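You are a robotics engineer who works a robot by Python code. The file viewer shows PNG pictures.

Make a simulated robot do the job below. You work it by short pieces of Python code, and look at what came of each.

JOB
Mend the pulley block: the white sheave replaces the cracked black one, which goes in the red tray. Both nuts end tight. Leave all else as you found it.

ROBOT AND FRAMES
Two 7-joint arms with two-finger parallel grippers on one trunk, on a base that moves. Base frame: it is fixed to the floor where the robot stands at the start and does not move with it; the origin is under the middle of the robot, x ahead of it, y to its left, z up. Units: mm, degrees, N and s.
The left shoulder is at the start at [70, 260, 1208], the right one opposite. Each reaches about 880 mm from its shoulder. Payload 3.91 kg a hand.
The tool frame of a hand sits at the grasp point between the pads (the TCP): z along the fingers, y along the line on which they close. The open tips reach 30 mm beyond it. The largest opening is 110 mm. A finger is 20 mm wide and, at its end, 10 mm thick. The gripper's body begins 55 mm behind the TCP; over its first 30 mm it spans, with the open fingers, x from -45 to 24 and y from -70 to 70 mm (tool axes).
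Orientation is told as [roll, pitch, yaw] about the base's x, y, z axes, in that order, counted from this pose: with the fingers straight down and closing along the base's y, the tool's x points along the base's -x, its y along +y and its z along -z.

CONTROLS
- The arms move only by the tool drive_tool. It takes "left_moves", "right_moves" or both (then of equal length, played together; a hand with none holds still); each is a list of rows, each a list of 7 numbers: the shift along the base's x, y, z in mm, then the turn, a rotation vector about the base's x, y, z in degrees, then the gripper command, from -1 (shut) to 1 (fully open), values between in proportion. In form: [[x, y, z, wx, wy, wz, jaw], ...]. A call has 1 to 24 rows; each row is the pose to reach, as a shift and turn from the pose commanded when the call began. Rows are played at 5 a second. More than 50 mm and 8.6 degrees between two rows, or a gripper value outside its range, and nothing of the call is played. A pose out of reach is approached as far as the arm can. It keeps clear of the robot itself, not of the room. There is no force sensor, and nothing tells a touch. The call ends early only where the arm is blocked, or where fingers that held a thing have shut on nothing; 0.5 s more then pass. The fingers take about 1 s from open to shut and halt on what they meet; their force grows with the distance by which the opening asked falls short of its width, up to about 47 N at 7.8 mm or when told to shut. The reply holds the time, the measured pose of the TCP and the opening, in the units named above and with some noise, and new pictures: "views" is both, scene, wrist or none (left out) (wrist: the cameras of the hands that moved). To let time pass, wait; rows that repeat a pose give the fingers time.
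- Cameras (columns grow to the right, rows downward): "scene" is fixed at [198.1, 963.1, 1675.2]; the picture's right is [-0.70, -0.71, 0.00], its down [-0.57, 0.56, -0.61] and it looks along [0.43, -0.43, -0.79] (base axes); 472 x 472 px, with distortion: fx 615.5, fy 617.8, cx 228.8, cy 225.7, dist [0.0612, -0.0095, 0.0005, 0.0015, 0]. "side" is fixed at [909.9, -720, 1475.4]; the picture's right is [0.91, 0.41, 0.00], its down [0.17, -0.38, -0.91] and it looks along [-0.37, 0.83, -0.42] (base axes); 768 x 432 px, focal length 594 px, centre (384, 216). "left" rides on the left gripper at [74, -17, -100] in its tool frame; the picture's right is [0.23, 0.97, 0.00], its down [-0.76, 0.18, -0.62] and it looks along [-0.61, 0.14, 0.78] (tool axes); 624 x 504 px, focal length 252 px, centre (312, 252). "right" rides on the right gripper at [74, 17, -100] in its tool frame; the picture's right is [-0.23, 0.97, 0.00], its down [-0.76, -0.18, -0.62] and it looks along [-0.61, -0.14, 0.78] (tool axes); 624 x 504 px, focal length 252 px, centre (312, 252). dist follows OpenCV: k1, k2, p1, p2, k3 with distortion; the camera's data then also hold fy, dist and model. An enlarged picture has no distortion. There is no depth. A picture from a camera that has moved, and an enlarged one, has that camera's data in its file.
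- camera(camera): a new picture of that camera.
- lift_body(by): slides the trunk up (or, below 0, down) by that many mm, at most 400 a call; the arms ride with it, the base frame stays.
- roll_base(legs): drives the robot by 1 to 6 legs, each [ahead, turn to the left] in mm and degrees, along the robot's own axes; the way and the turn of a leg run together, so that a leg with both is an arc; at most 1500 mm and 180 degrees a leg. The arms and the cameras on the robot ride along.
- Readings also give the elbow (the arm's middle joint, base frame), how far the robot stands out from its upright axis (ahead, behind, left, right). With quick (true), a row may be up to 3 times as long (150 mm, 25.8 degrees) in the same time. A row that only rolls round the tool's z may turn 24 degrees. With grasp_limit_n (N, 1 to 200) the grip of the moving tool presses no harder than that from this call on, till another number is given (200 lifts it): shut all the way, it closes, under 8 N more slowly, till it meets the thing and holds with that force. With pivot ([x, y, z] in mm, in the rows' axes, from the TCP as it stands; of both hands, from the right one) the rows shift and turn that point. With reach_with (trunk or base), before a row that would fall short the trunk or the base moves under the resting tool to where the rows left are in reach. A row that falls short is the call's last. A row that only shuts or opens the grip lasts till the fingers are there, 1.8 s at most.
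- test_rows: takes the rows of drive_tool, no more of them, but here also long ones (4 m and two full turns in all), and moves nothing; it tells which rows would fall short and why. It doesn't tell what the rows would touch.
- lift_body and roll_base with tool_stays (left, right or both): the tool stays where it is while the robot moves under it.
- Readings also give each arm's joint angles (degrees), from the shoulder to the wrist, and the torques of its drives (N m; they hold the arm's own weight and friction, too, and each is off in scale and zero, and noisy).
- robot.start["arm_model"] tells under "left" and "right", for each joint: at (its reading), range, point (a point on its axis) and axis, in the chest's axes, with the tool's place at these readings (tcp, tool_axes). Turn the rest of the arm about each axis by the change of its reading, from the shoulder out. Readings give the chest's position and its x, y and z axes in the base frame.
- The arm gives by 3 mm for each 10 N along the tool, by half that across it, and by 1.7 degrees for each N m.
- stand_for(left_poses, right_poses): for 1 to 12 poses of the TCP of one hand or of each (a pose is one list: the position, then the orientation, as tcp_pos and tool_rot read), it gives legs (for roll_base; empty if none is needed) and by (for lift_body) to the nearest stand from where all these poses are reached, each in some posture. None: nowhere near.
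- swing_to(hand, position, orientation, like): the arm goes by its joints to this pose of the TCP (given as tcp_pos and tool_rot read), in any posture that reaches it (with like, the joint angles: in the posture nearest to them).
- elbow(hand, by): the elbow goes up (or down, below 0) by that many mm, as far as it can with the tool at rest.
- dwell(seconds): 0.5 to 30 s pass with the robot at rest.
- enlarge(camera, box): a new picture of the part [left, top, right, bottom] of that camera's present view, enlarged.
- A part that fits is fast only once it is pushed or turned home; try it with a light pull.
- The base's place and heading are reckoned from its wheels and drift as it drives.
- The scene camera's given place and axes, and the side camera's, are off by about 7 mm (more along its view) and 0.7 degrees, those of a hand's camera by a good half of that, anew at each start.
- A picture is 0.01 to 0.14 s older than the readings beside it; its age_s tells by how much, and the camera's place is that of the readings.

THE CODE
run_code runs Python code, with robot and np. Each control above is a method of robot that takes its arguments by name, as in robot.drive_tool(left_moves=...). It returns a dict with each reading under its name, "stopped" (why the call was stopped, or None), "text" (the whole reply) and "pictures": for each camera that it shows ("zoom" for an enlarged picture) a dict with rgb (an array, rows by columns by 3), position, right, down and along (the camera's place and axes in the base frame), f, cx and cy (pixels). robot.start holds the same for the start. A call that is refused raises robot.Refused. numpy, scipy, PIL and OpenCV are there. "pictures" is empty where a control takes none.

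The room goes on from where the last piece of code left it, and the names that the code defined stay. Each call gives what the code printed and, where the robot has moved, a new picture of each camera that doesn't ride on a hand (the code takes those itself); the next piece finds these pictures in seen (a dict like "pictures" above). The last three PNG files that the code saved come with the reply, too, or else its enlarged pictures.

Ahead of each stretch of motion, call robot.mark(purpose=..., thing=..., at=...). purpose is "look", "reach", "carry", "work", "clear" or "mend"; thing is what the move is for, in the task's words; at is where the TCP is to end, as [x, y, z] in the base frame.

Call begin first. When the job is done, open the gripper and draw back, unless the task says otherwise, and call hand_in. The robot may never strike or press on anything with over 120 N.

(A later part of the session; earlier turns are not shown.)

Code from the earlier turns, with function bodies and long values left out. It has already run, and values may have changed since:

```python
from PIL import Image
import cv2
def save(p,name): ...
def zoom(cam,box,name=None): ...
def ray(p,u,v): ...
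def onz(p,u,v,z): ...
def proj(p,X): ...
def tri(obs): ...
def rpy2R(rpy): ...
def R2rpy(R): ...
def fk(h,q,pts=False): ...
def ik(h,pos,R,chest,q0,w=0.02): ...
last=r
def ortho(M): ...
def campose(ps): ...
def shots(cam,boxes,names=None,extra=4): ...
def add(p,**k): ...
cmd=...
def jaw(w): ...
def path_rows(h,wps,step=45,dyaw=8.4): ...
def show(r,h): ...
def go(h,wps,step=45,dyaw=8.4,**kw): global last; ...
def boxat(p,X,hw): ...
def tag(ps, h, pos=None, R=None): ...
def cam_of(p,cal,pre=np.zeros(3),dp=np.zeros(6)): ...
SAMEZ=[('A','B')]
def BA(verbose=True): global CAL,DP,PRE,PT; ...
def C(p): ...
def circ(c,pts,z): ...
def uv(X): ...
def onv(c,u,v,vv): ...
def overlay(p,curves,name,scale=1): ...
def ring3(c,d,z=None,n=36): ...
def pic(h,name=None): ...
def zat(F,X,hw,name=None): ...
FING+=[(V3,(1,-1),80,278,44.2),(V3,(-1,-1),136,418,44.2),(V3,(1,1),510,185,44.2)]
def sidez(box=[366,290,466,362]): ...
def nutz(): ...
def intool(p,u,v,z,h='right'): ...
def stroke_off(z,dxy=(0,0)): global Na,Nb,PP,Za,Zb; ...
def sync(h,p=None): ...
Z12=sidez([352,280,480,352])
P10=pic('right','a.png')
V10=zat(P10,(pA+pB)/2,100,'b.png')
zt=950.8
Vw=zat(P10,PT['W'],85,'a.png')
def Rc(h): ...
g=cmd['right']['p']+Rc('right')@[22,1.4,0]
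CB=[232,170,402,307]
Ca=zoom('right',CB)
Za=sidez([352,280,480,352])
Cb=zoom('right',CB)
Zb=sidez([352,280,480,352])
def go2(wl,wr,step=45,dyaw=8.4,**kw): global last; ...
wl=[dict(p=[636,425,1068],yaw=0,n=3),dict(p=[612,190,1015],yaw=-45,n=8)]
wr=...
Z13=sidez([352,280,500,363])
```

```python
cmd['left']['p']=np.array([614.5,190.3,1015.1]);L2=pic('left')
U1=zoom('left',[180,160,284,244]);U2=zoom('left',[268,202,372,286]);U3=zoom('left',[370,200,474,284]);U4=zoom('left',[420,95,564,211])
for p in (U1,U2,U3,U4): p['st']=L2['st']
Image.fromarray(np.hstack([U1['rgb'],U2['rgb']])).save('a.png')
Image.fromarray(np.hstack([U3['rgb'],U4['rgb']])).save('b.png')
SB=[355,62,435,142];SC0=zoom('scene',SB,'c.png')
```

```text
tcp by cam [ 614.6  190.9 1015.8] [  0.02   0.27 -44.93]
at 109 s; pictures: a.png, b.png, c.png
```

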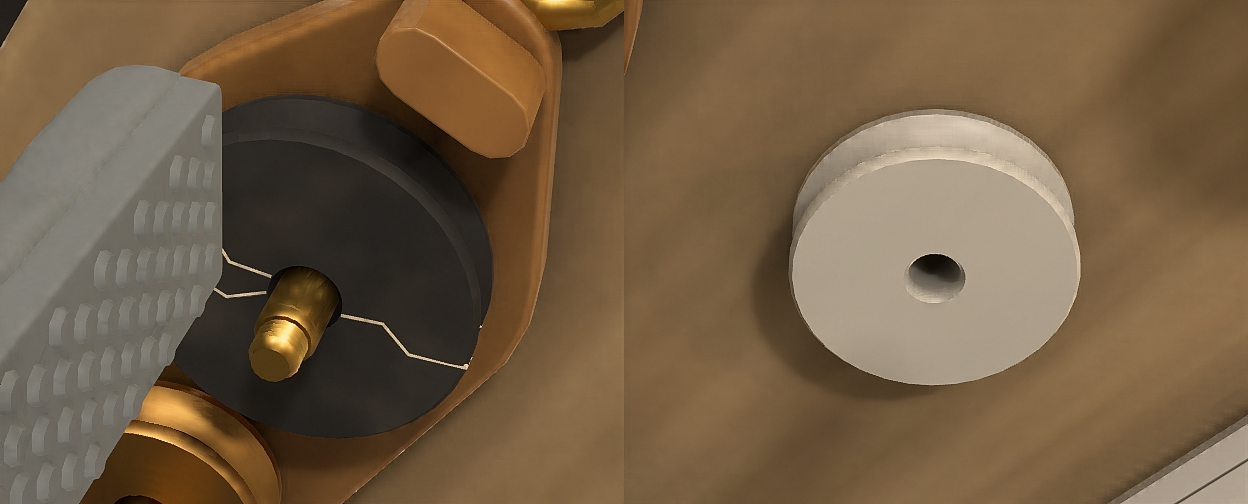

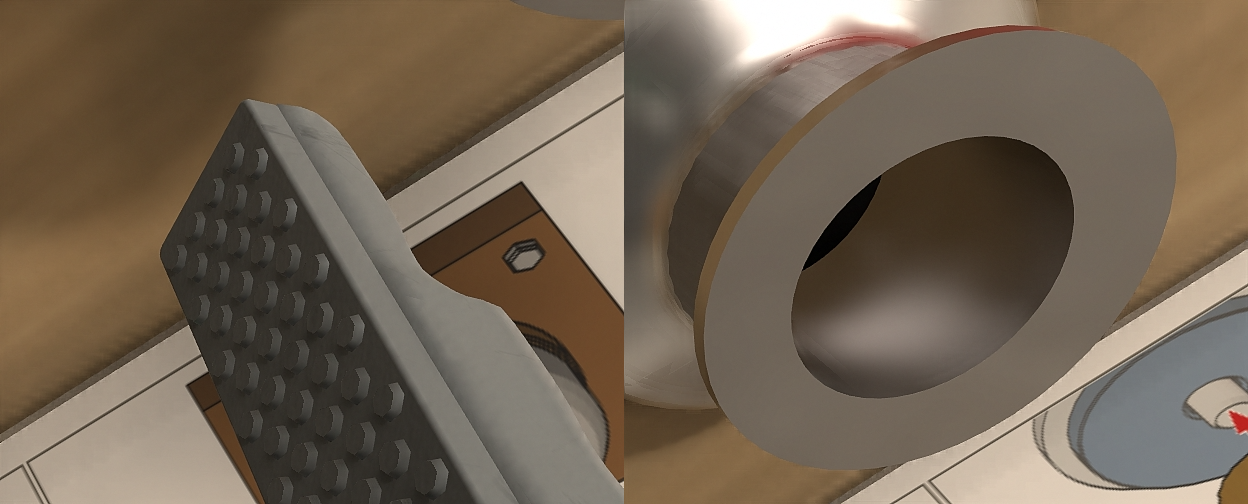

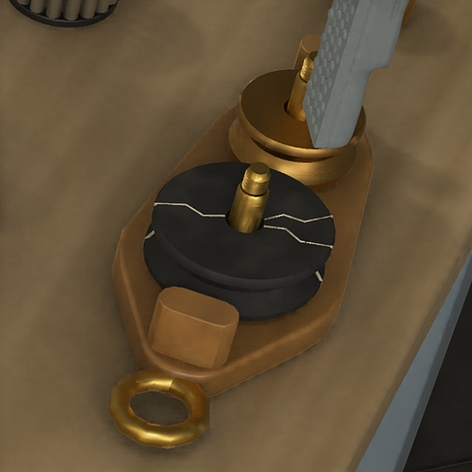

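```python
add(U1,pinA=(272.5,363.5));add(V10,pinA=(282.5,105.5),pinB=(349,379.5));add(Z12,pinA=(385,120),pinB=(375,246))
add(U2,W=(311.3,278.3));add(Vw,W=(325,249));add(Z13,W=(650,178.5));add(U4,drum=(307,269))
FING+=[(U1,(1,-1),221,85,110),(U1,(-1,-1),222,277,110),(U3,(1,1),245,98,110),(U3,(-1,1),159,251,110)]
SAMEZ.append(('pinA','pinB'));INIT=dict(PT);BA()
pA=PT['pinA'].copy();W=PT['W'].copy()
print('black',circ(C(U1),[(275,139),(400,186),(474,320),(440,398),(335,437),(225,405)],pA[2]-21))
print('white',circ(C(U2),[(168,272),(311,159),(454,272),(311,385)],W[2]),circ(C(U2),[(281,279),(311,254),(342,279),(311,303)],W[2]))
robot.mark(purpose='reach',thing='cracked black sheave',at=[pA[0],pA[1],904])
r=go('left',[dict(p=[pA[0],pA[1]+8,965],yaw=-68,w=80,n=3),dict(p=[pA[0],pA[1],945],yaw=-71.6)])
L3=pic('left','a.png');U5=zat(L3,pA-[0,20,10],100,'b.png');print(proj(C(U5),pA),proj(C(U5),PT['pinB']));U6=zat(L3,W,70,'c.png');print(proj(C(U6),W))
```

```text
cost 25.7 dof 66 pre [ 0.24  2.1  -0.11] fg [-0.37  0.81 -0.24]
right [-4.19 -1.7   4.34 -0.22 -0.12 -0.03] +- [0.5  0.42 0.87 0.12 0.13 0.11]
left [-3.1  -0.43 -0.34 -0.   -0.24 -0.31] +- [0.62 0.63 0.91 0.21 0.19 0.11]
side [-2.95 -2.9  -1.53 -0.5   0.45 -0.09] +- [4.16 3.25 4.38 0.21 0.19 0.29]
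A [615.8  91.6 913.7] +- [0.3 0.4 1. ]
B [632.5  31.8 913.9] +- [0.3 0.3 1. ]
W [711.5 138.8 877.6] +- [0.5 0.5 1.1]
bear [746.    7.3 883.4] +- [0.6 0.5 1.2]
card [827.3  17.2 864.6] +- [1.5 1.6 2.2]
drum [664.7 302.5 937.6] +- [0.9 0.9 1.4]
pinA [614.7  90.8 910. ] +- [0.3 0.4 0.9]
pinB [633.9  31.7 910. ] +- [0.4 0.5 0.9]
ring [596.5 159.6 866.3] +- [1.2 1.1 2.3]
t1 [499.  352.1 890.2] +- [1.4 1.7 2.4]
t2 [463.9 471.4 888. ] +- [1.6 2.5 3.2]
t3 [613.1 514.2 889.1] +- [1.8 2.5 2.8]
[]
black (array([614.5,  90.8]), 56.4)
white (array([711.6, 138.6]), 56.4) (array([711.8, 138.6]), 12.2)
t110.5 left pos [614.2, 91.3, 944.5] rot [0.0, 0.1, -71.6] w 80.0 | cmd [614.7  90.8 945. ] -71.6 
   q [108.2, -0.2, -115.4, 105.4, -61.0, 11.1, 114.9] tq [16.05, 1.79, 7.96, -1.8, 0.14, -0.11, 0.07] stop None
tcp by cam [615.3  89.6 943.2] [  0.11   0.08 -71.64]
[362.27854804 205.58330536] [299.15286061 430.19711001]
[315.72332961 255.2660677 ]
at 110 s; pictures: scene, side, a.png, b.png, c.png
```

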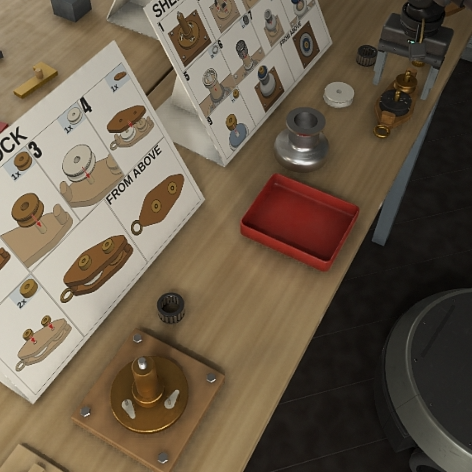

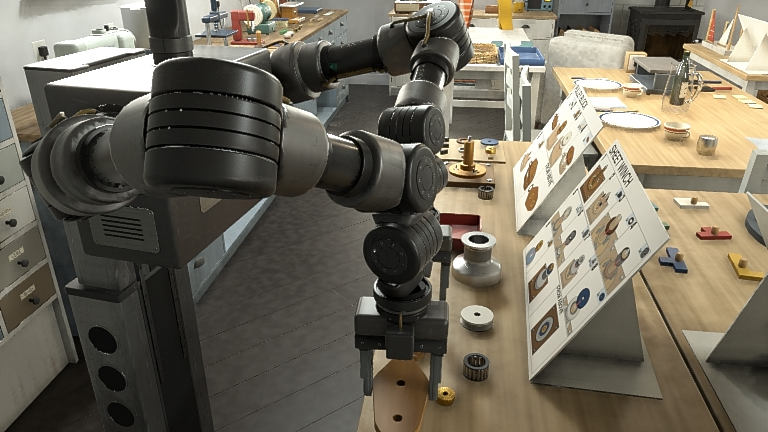

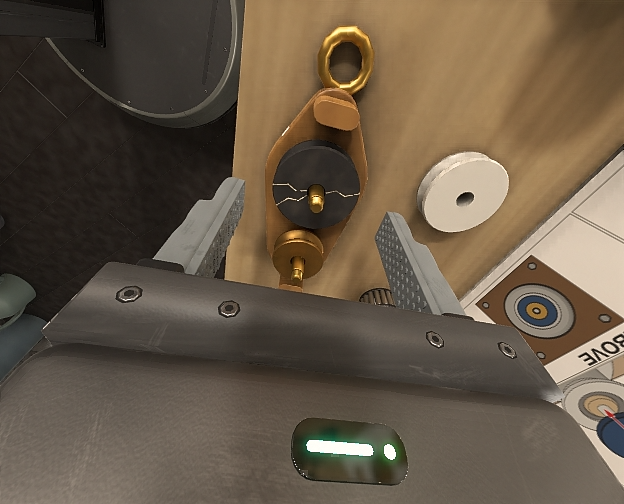

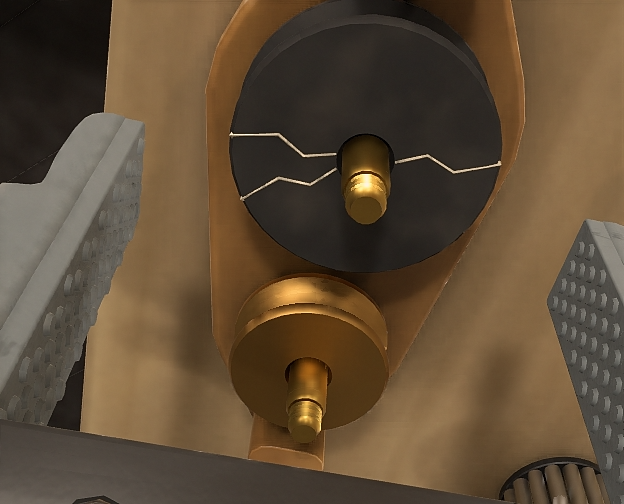

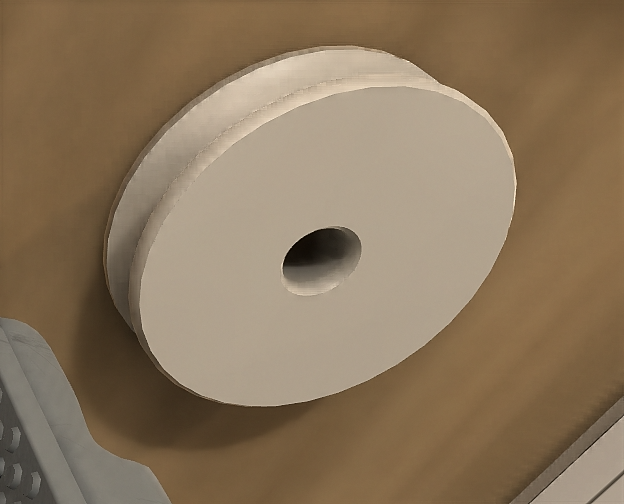

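```python
add(U5,pinA=(366,210.5),pinB=(303,436));add(U6,W=(321.5,261))
FING+=[(U5,(1,-1),146,122,80),(U5,(1,1),585,219,80),(U5,(-1,1),546,302,80)]
INIT=dict(PT);BA();pA=PT['pinA'].copy();W=PT['W'].copy()
print('tcp',L3['st']['pos']+DP[id(L3['st'])][:3])
for z in (887,889,891): print(z,circ(C(U5),[(230,150),(362,14),(501,150),(366,272),(262,233),(470,229)],z))
print('pin in tool',intool(U5,366,210.5,944.4-pA[2],'left'))
overlay(Z13,[ring3(W,56.4),ring3(W,58,W[2]-15.3),ring3(W,58,W[2]-17.3)],'a.png',2)
im=Image.open('a.png').crop((1050,220,1536,620)).resize((972,800));im.save('a.png')
bv=PT['pinA']-PT['pinB'];bv/=np.linalg.norm(bv);bu=np.array([bv[1],-bv[0],0])
ol=np.array([[-35.2,11],[-36.9,0],[-26.3,-70.5],[26.3,-70.5],[36.9,0],[35.2,11]])
overlay(U5,[np.array([pA+bu*a+bv*b+[0,0,z-pA[2]] for a,b in ol]) for z in (875,872,869)],'b.png',2)
```

```text
cost 32.1 dof 78 pre [ 0.38  1.94 -0.1 ] fg [-0.35  0.8  -0.25]
right [-4.04 -1.68  4.27 -0.27 -0.1  -0.05] +- [0.48 0.41 0.86 0.12 0.13 0.1 ]
left [-3.   -0.35 -0.24 -0.03 -0.27 -0.32] +- [0.56 0.53 0.86 0.19 0.16 0.1 ]
side [-2.61 -2.12 -1.9  -0.48  0.42 -0.1 ] +- [4.09 3.2  4.33 0.21 0.19 0.28]
A [615.9  91.6 914.1] +- [0.3 0.3 0.9]
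B [632.6  31.9 914.2] +- [0.3 0.3 0.9]
W [711.5 138.7 878. ] +- [0.5 0.4 1. ]
bear [746.1   7.4 883.8] +- [0.6 0.5 1.2]
card [827.3  17.3 865.1] +- [1.5 1.5 2.1]
drum [664.6 302.3 938. ] +- [0.9 0.8 1.3]
pinA [614.9  90.8 910.4] +- [0.3 0.3 0.9]
pinB [634.2  31.7 910.5] +- [0.3 0.5 0.9]
ring [596.6 159.6 866.6] +- [1.2 1.1 2.3]
t1 [499.  351.9 890.6] +- [1.4 1.7 2.4]
t2 [464.  470.9 888.7] +- [1.6 2.5 3.1]
t3 [613.  513.7 889.7] +- [1.8 2.4 2.8]
[]
tcp [613.99025419  90.71791042 943.97475719]
887 (array([614.9,  90.7]), 58.9)
889 (array([614.4,  91.5]), 58.1)
891 (array([613.9,  92.3]), 57.4)
pin in tool [-0.42365612  0.89193429 34.0171021 ]
at 110 s; pictures: a.png, b.png
```

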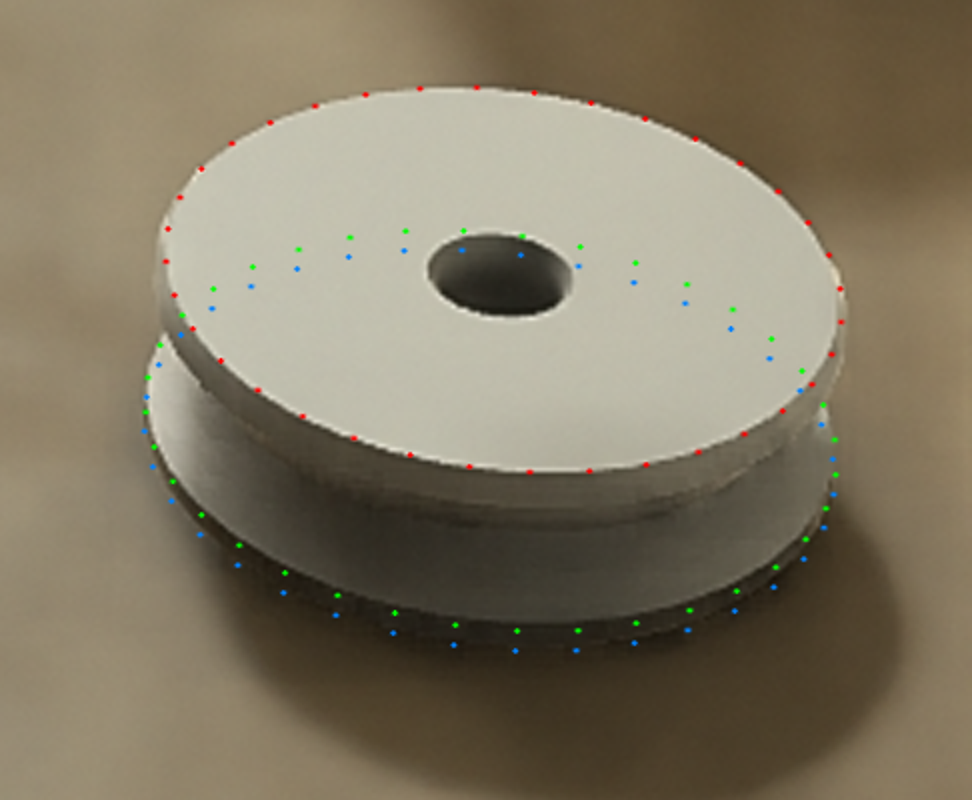

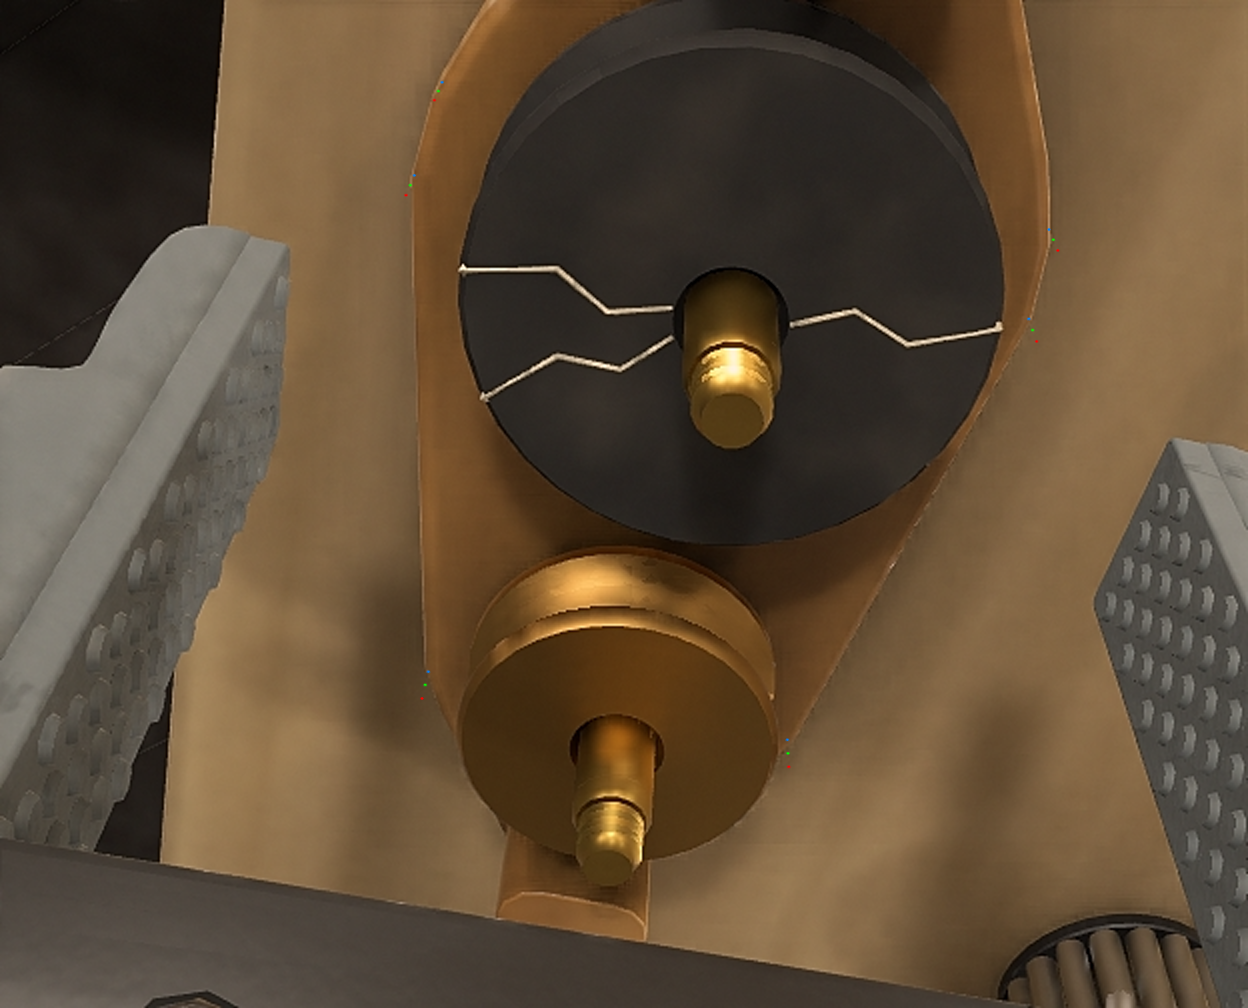

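```python
gl=cmd['left']['p']+Rc('left')@[-0.3,0.9,0]
r=go('left',[dict(p=[gl[0],gl[1],912],w=72,n=2),dict(p=[gl[0],gl[1],903.3]),dict(w=0)])
LB=[237,150,397,279]
La=zoom('left',LB);Sa=zoom('scene',SB)
robot.mark(purpose='carry',thing='cracked black sheave',at=[556,432,895])
r=go('left',[dict(p=[gl[0],gl[1],909]),dict(p=[gl[0],gl[1],925],n=2)])
Lb=zoom('left',LB);Sb=zoom('scene',SB)
Image.fromarray(np.hstack([La['rgb'],Lb['rgb']])).save('a.png')
Image.fromarray(np.hstack([Sa['rgb'],Sb['rgb']])).save('b.png')
```

```text
t112.4 left pos [615.3, 89.8, 901.7] rot [0.0, 0.2, -71.7] w 55.7 | cmd [615.6  90.8 903.3] -71.6 
   q [103.3, -1.2, -117.8, 103.0, -60.0, 7.0, 113.3] tq [16.75, 1.65, 7.7, -1.5, -0.07, -0.01, 0.03] stop None
t114.0 left pos [615.3, 89.5, 924.0] rot [0.1, 0.1, -71.6] w 55.7 | cmd [615.6  90.8 925. ] -71.6 
   q [106.2, -0.8, -116.8, 104.7, -60.1, 9.2, 114.5] tq [16.16, 0.49, 7.64, -0.94, -0.03, 0.11, 0.11] stop None
at 114 s; pictures: scene, side, a.png, b.png
```

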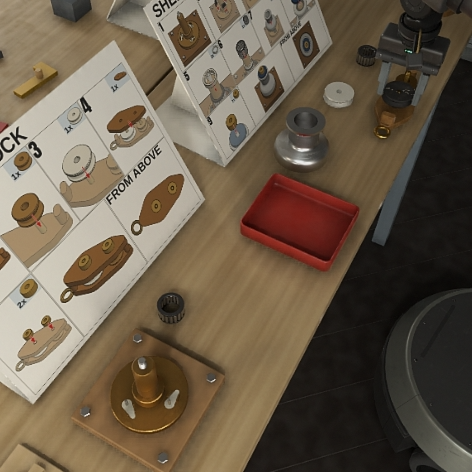

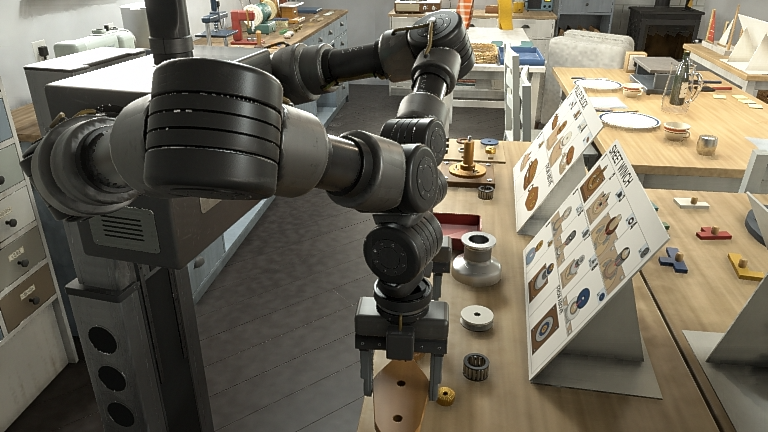

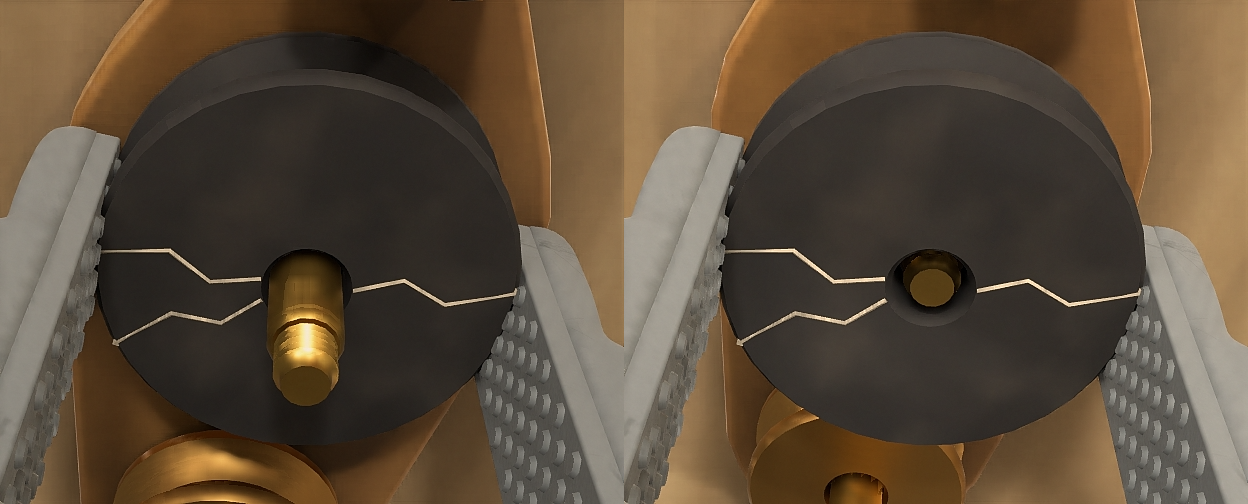

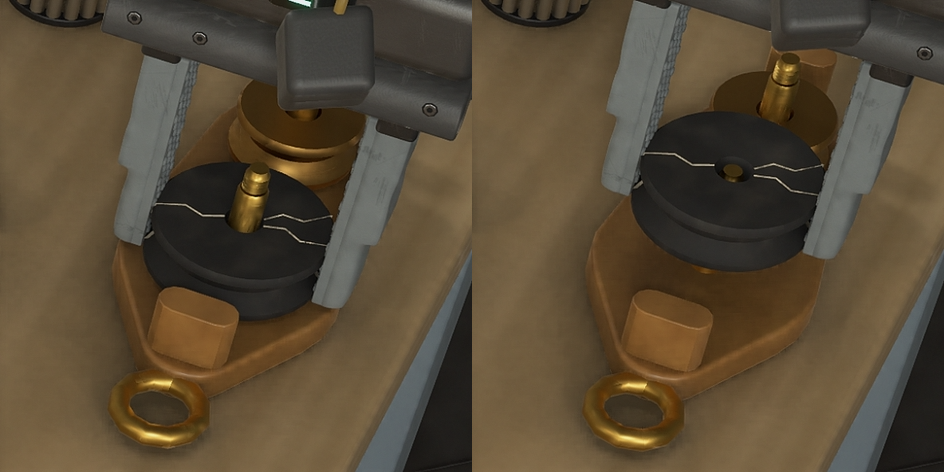

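```python
black_La,black_Lb,black_Sa,black_Sb=La,Lb,Sa,Sb
r=go('left',[dict(p=[gl[0],gl[1],950]),dict(p=[gl[0]-3,gl[1]+8,975]),dict(p=[600,135,988]),dict(p=[555,385,988]),dict(p=[555,420,965]),dict(p=[556,433,930]),dict(p=[556,433,905]),dict(p=[556,433,895.3],n=2)])
L4=pic('left','a.png');zoom('scene',[230,140,370,280],'b.png');
```

```text
t117.4 left pos [554.7, 433.4, 895.5] rot [0.0, 0.1, -71.6] w 55.7 | cmd [556.  433.  895.3] -71.6 
   q [105.5, 52.2, -124.3, 118.8, -66.4, -2.0, 73.9] tq [13.8, -4.57, 8.01, -0.37, 0.1, -0.07, 0.12] stop None
tcp by cam [555.1 432.8 896.8] [  0.02   0.03 -71.64]
at 117 s; pictures: scene, side, a.png, b.png
```

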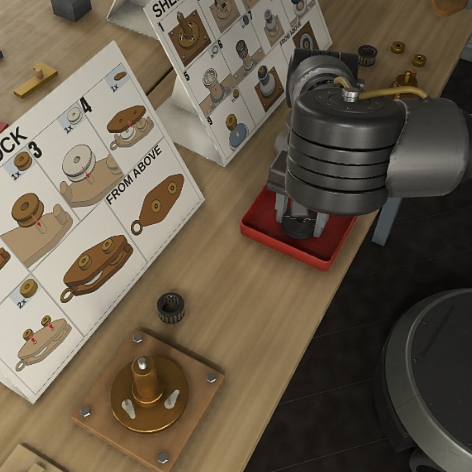

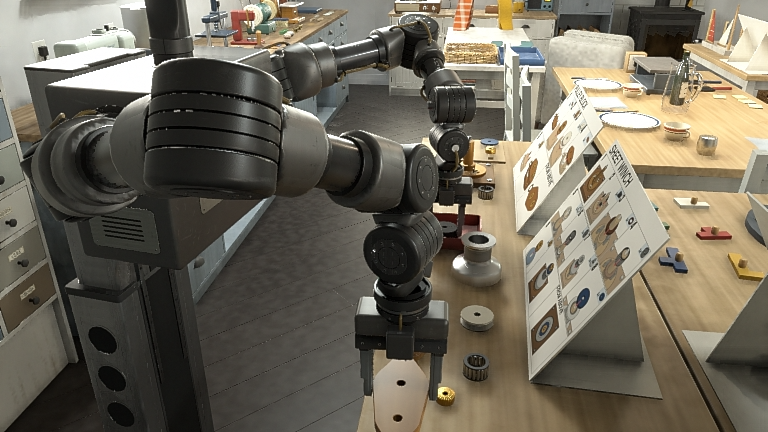

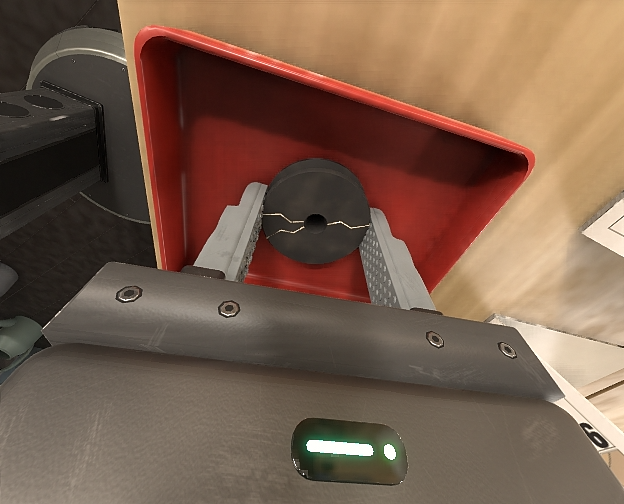

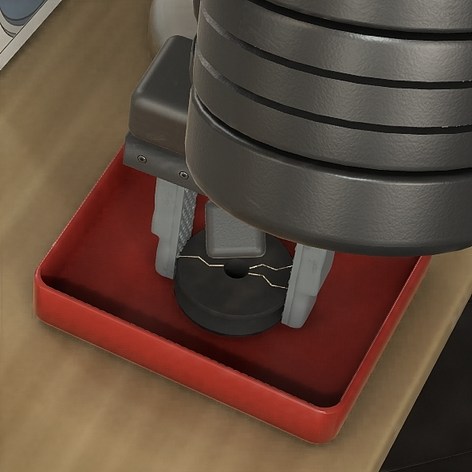

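```python
robot.mark(purpose='clear',thing='cracked black sheave',at=[556,433,895])
r=go('left',[dict(w=76)])
robot.mark(purpose='reach',thing='white sheave',at=[W[0],W[1],892])
wx,wy=W[0]+0.3,W[1]+0.6
r=go('left',[dict(p=[556,433,935]),dict(p=[562,418,975]),dict(p=[582,382,992]),dict(p=[692,185,990]),dict(p=[708,152,962]),dict(p=[wx,wy,925]),dict(p=[wx,wy,902]),dict(p=[wx,wy,892.3],n=2),dict(w=0)])
La=zoom('left',LB);L5=pic('left','b.png')
Image.fromarray(np.hstack([black_Lb['rgb'],La['rgb']])).save('a.png')
```

```text
t118.1 left pos [554.7, 433.2, 895.3] rot [-0.1, 0.1, -71.6] w 75.5 | cmd [556.  433.  895.3] -71.6 
   q [105.5, 52.1, -124.3, 118.8, -66.3, -2.0, 73.9] tq [13.11, -3.6, 8.11, -0.62, 0.12, -0.11, 0.07] stop None
t122.7 left pos [709.9, 139.4, 891.2] rot [-0.2, 0.3, -71.6] w 56.7 | cmd [711.8 139.3 892.3] -71.6 
   q [98.1, 2.1, -117.0, 81.2, -64.9, 12.0, 90.4] tq [19.4, 0.39, 7.97, -1.82, 0.18, -0.16, 0.06] stop None
tcp by cam [710.7 138.1 891.8] [  0.01   0.13 -71.75]
at 123 s; pictures: scene, side, b.png, a.png
```

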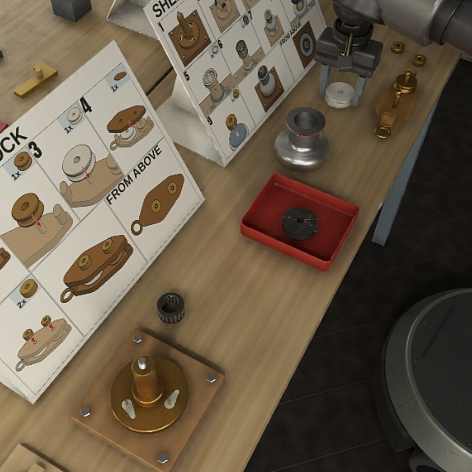

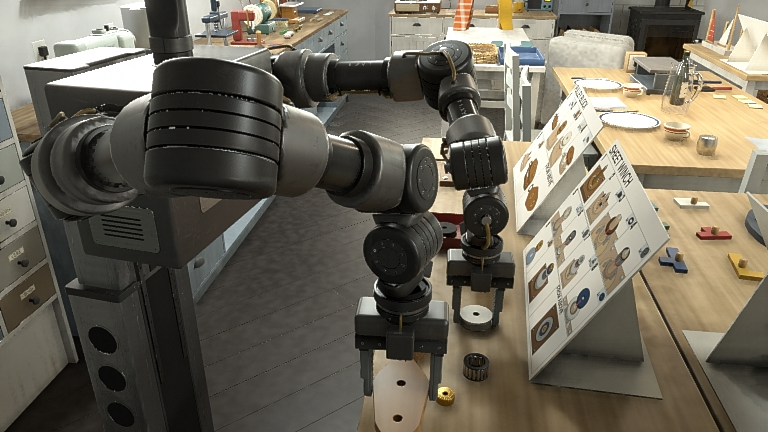

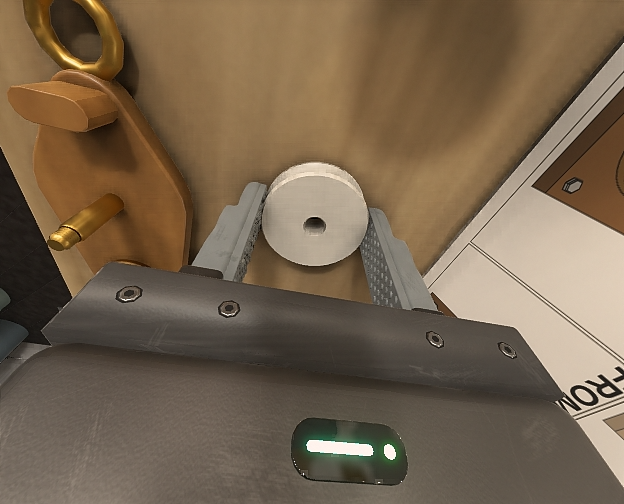

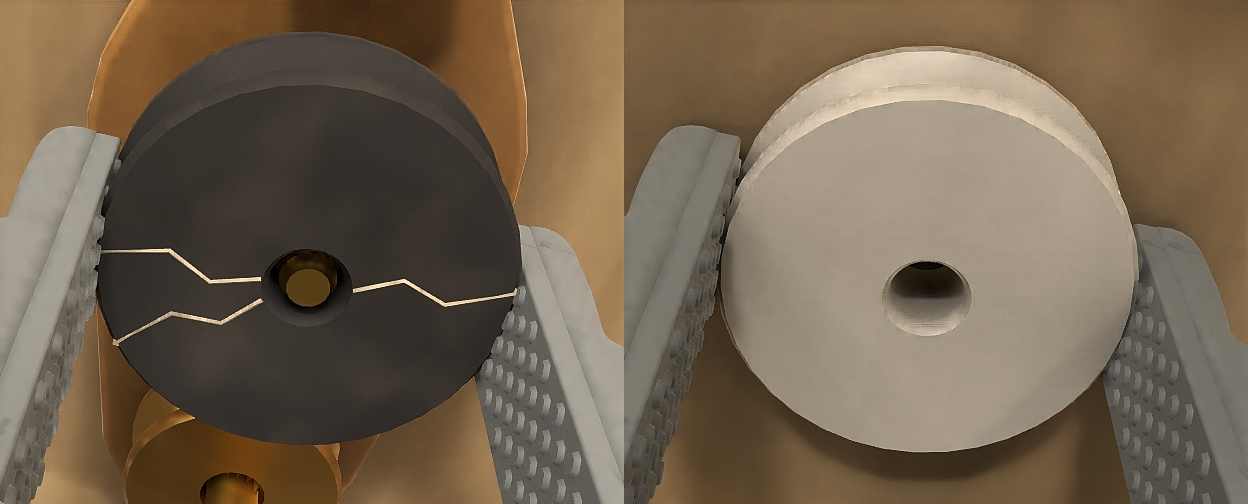

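```python
wt=intool(La,303,298.5,13.4,'left');pt_=intool(black_Lb,307.5,287.5,13.6,'left');print(wt,pt_,intool(black_La,305.5,385.5,-8.4,'left'))
t=gl+Rc('left')@np.r_[(pt_-wt)[:2],0];print(t)
robot.mark(purpose='carry',thing='white sheave',at=[t[0],t[1],902])
r=go('left',[dict(p=[wx,wy,915]),dict(p=[wx-12,wy-6,948]),dict(p=[wx-40,wy-20,962]),dict(p=[t[0]+14,t[1]+7,961]),dict(p=[t[0],t[1],953]),dict(p=[t[0],t[1],936],n=3)])
Lb=zoom('left',LB);Sb=zoom('scene',SB)
Image.fromarray(np.hstack([La['rgb'],Lb['rgb']])).save('a.png')
Image.fromarray(np.hstack([black_Sb['rgb'],Sb['rgb']])).save('b.png')
```

```text
[-0.0059899  -0.26761306 13.4       ] [ 1.72981764 -0.06007086 13.6       ] [ 1.86330154 -0.44232812 -8.4       ]
[615.29853467  92.55034088 945.        ]
t124.9 left pos [615.2, 91.9, 934.7] rot [-0.2, 0.3, -71.6] w 56.7 | cmd [615.3  92.6 936. ] -71.6 
   q [102.0, 1.7, -108.3, 103.8, -70.0, 7.6, 112.0] tq [17.05, 0.24, 8.23, -1.67, 0.08, -0.05, 0.02] stop None
at 125 s; pictures: scene, side, a.png, b.png
```

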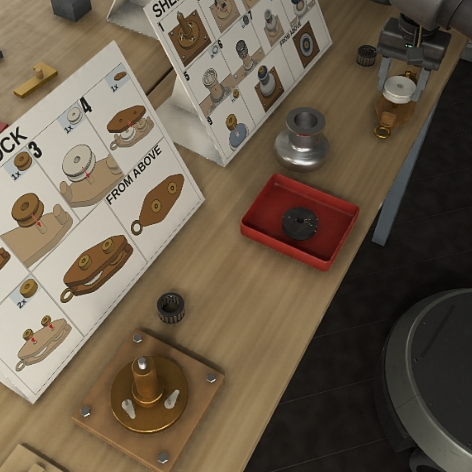

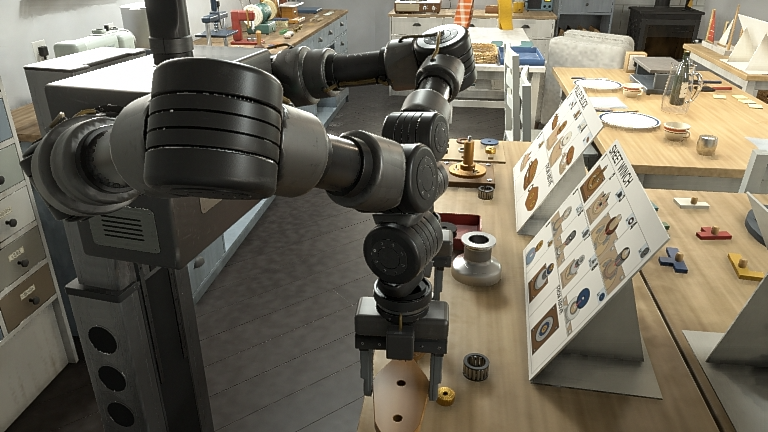

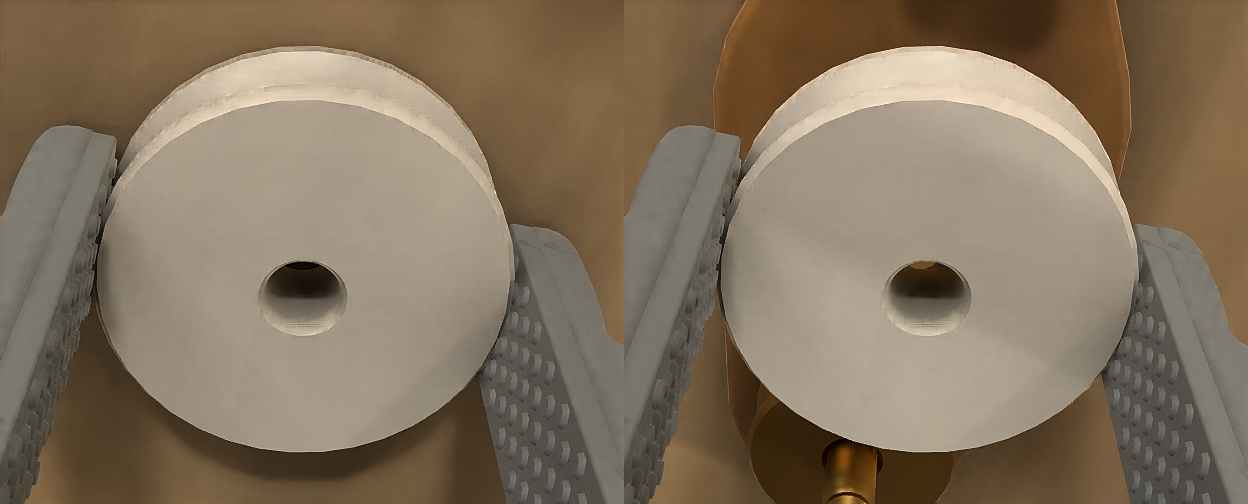

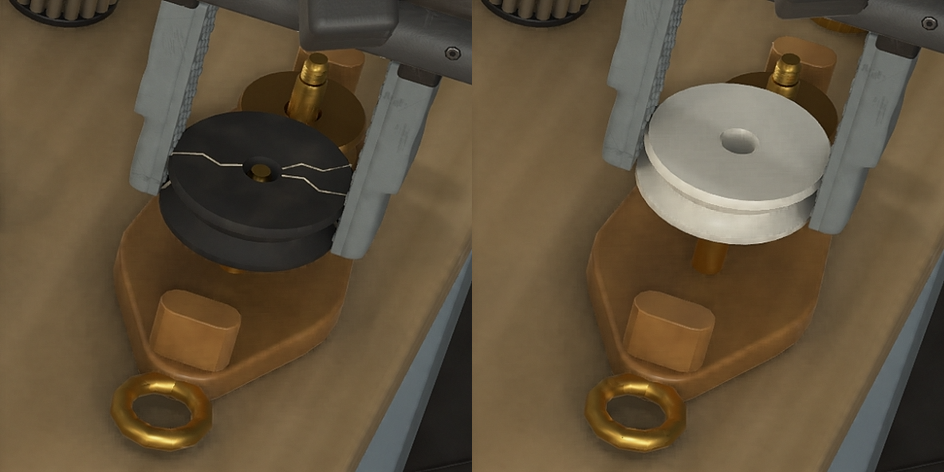

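```python
pt2=intool(Lb,297.5,252,24.3,'left');print(pt2)
t=t+Rc('left')@np.r_[np.clip((pt2-wt)[:2],-1.2,1.2)*0.8,0];print(t)
r=go('left',[dict(p=[t[0],t[1],934]),dict(p=[t[0],t[1],922],n=3)])
Lc=zoom('left',LB)
if abs(last['left_tcp_pos'][2]-921)<1.8 and not last['stopped']:
    r=go('left',[dict(p=[t[0],t[1],907],n=2),dict(p=[t[0],t[1],901.5],n=2)])
Ld=zoom('left',LB);Sb=zoom('scene',SB)
Image.fromarray(np.hstack([Lc['rgb'],Ld['rgb']])).save('a.png')
Image.fromarray(np.hstack([black_Sa['rgb'],Sb['rgb']])).save('b.png')
```

```text
[ 0.73671521 -1.25521515 24.3       ]
[614.36129781  92.86474041 945.        ]
t126.0 left pos [612.9, 91.9, 920.8] rot [-0.2, 0.3, -71.6] w 56.7 | cmd [614.4  92.9 922. ] -71.6 
   q [100.4, 1.5, -109.1, 103.5, -69.5, 6.0, 111.9] tq [17.26, 0.27, 8.83, -1.26, 0.19, -0.18, 0.14] stop None
t127.2 left pos [612.6, 91.9, 904.2] rot [0.0, 0.0, -71.7] w 56.7 | cmd [614.4  92.9 901.5] -71.6 
   q [99.0, 1.0, -111.2, 102.7, -67.6, 4.4, 111.3] tq [14.65, 0.37, 7.14, -1.12, 0.17, -0.1, 0.07] stop None
at 127 s; pictures: scene, side, a.png, b.png
```

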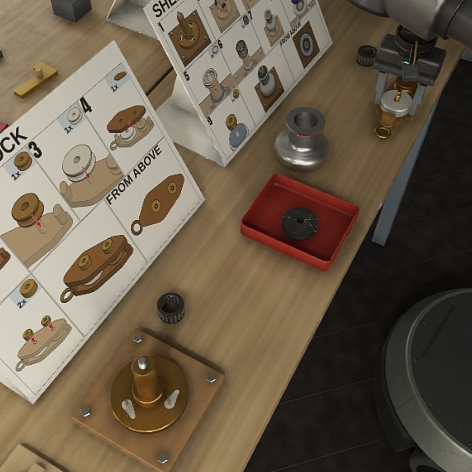

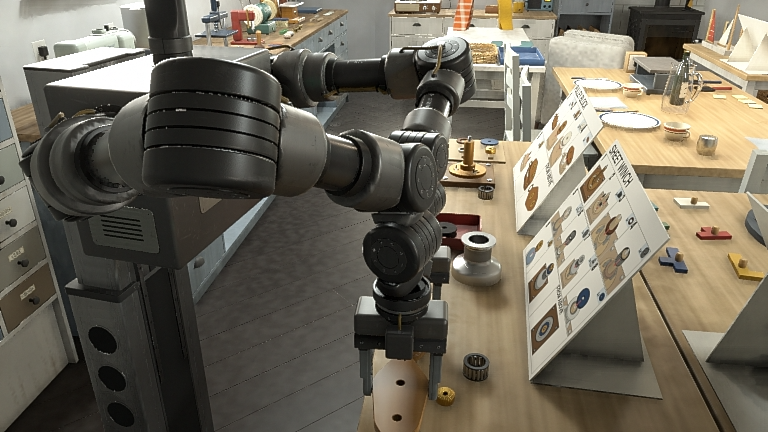

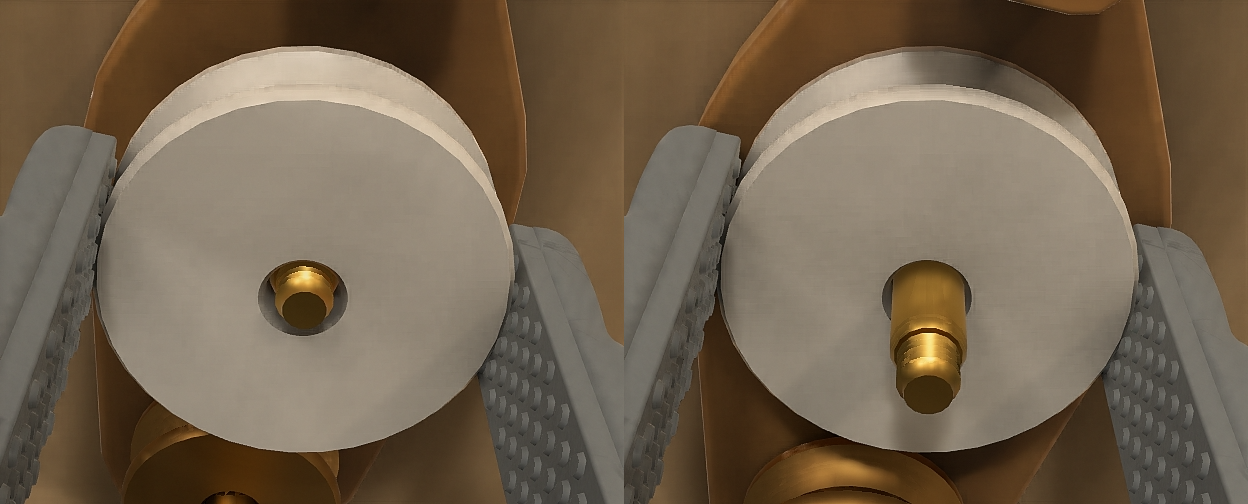

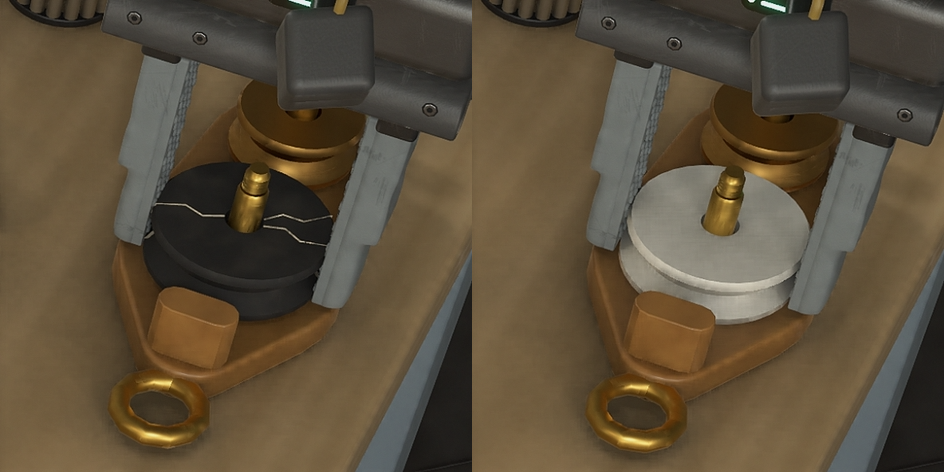

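```python
robot.mark(purpose='clear',thing='white sheave',at=[540,330,1050])
r=go('left',[dict(p=[t[0],t[1],904.3]),dict(w=76),dict(p=[t[0],t[1],950],n=2)])
L6=pic('left');U7=zat(L6,pA-[0,20,10],100,'a.png');print(proj(C(U7),pA),proj(C(U7),PT['pinB']))
SC1=zoom('scene',SB)
Image.fromarray(cv2.resize(np.hstack([SC0['rgb'][:,60:412],SC1['rgb'][:,60:412]]),None,fx=2,fy=2,interpolation=cv2.INTER_CUBIC)).save('b.png')
Cc=zoom('right',CB);Image.fromarray(np.hstack([Cb['rgb'],Cc['rgb']])).save('c.png')
def shift(a,b,box,m=25):
    x0,y0,x1,y1=box;A_=a['rgb'][y0:y1,x0:x1].astype(np.float32);X0,Y0=max(0,x0-m),max(0,y0-m)
    B_=b['rgb'][Y0:y1+m,X0:x1+m].astype(np.float32)
    s=cv2.matchTemplate(B_,A_,cv2.TM_CCOEFF_NORMED);j,i=np.unravel_index(s.argmax(),s.shape)
    f=lambda l,c,r:0.5*(l-r)/(l-2*c+r)
    try: return np.array([i+X0-x0+f(s[j,i-1],s[j,i],s[j,i+1]),j+Y0-y0+f(s[j-1,i],s[j,i],s[j+1,i])]),float(s.max())
    except IndexError: return np.array([i+X0-x0,j+Y0-y0],float),float(s.max())
for nm,box,z in (('pinA',(243,162,272,190),908),('ring',(108,378,212,450),866)):
    d,q=shift(SC0,SC1,box);c=np.array([(box[0]+box[2])/2,(box[1]+box[3])/2]);print(nm,d,q,onz(SC1,*(c+d),z)-onz(SC0,*c,z))
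```

```text
t128.6 left pos [613.3, 91.9, 949.1] rot [-0.1, 0.1, -71.7] w 75.7 | cmd [614.4  92.9 950. ] -71.6 
   q [103.6, 1.9, -107.4, 104.8, -70.4, 9.0, 112.9] tq [16.42, 0.26, 8.2, -1.8, 0.06, -0.02, 0.02] stop None
tcp by cam [613.4  91.1 949.3] [ -0.15   0.01 -71.71]
[359.94270568 205.75330776] [299.04997541 425.79734279]
pinA [-15.72132039  -8.55167878] 0.58402419090271 [5.94063387 0.19367254 0.        ]
ring [5.14243655 4.3409532 ] 0.966026246547699 [-2.31796799  0.42107296 -0.        ]
at 129 s; pictures: scene, side, a.png, b.png, c.png
```

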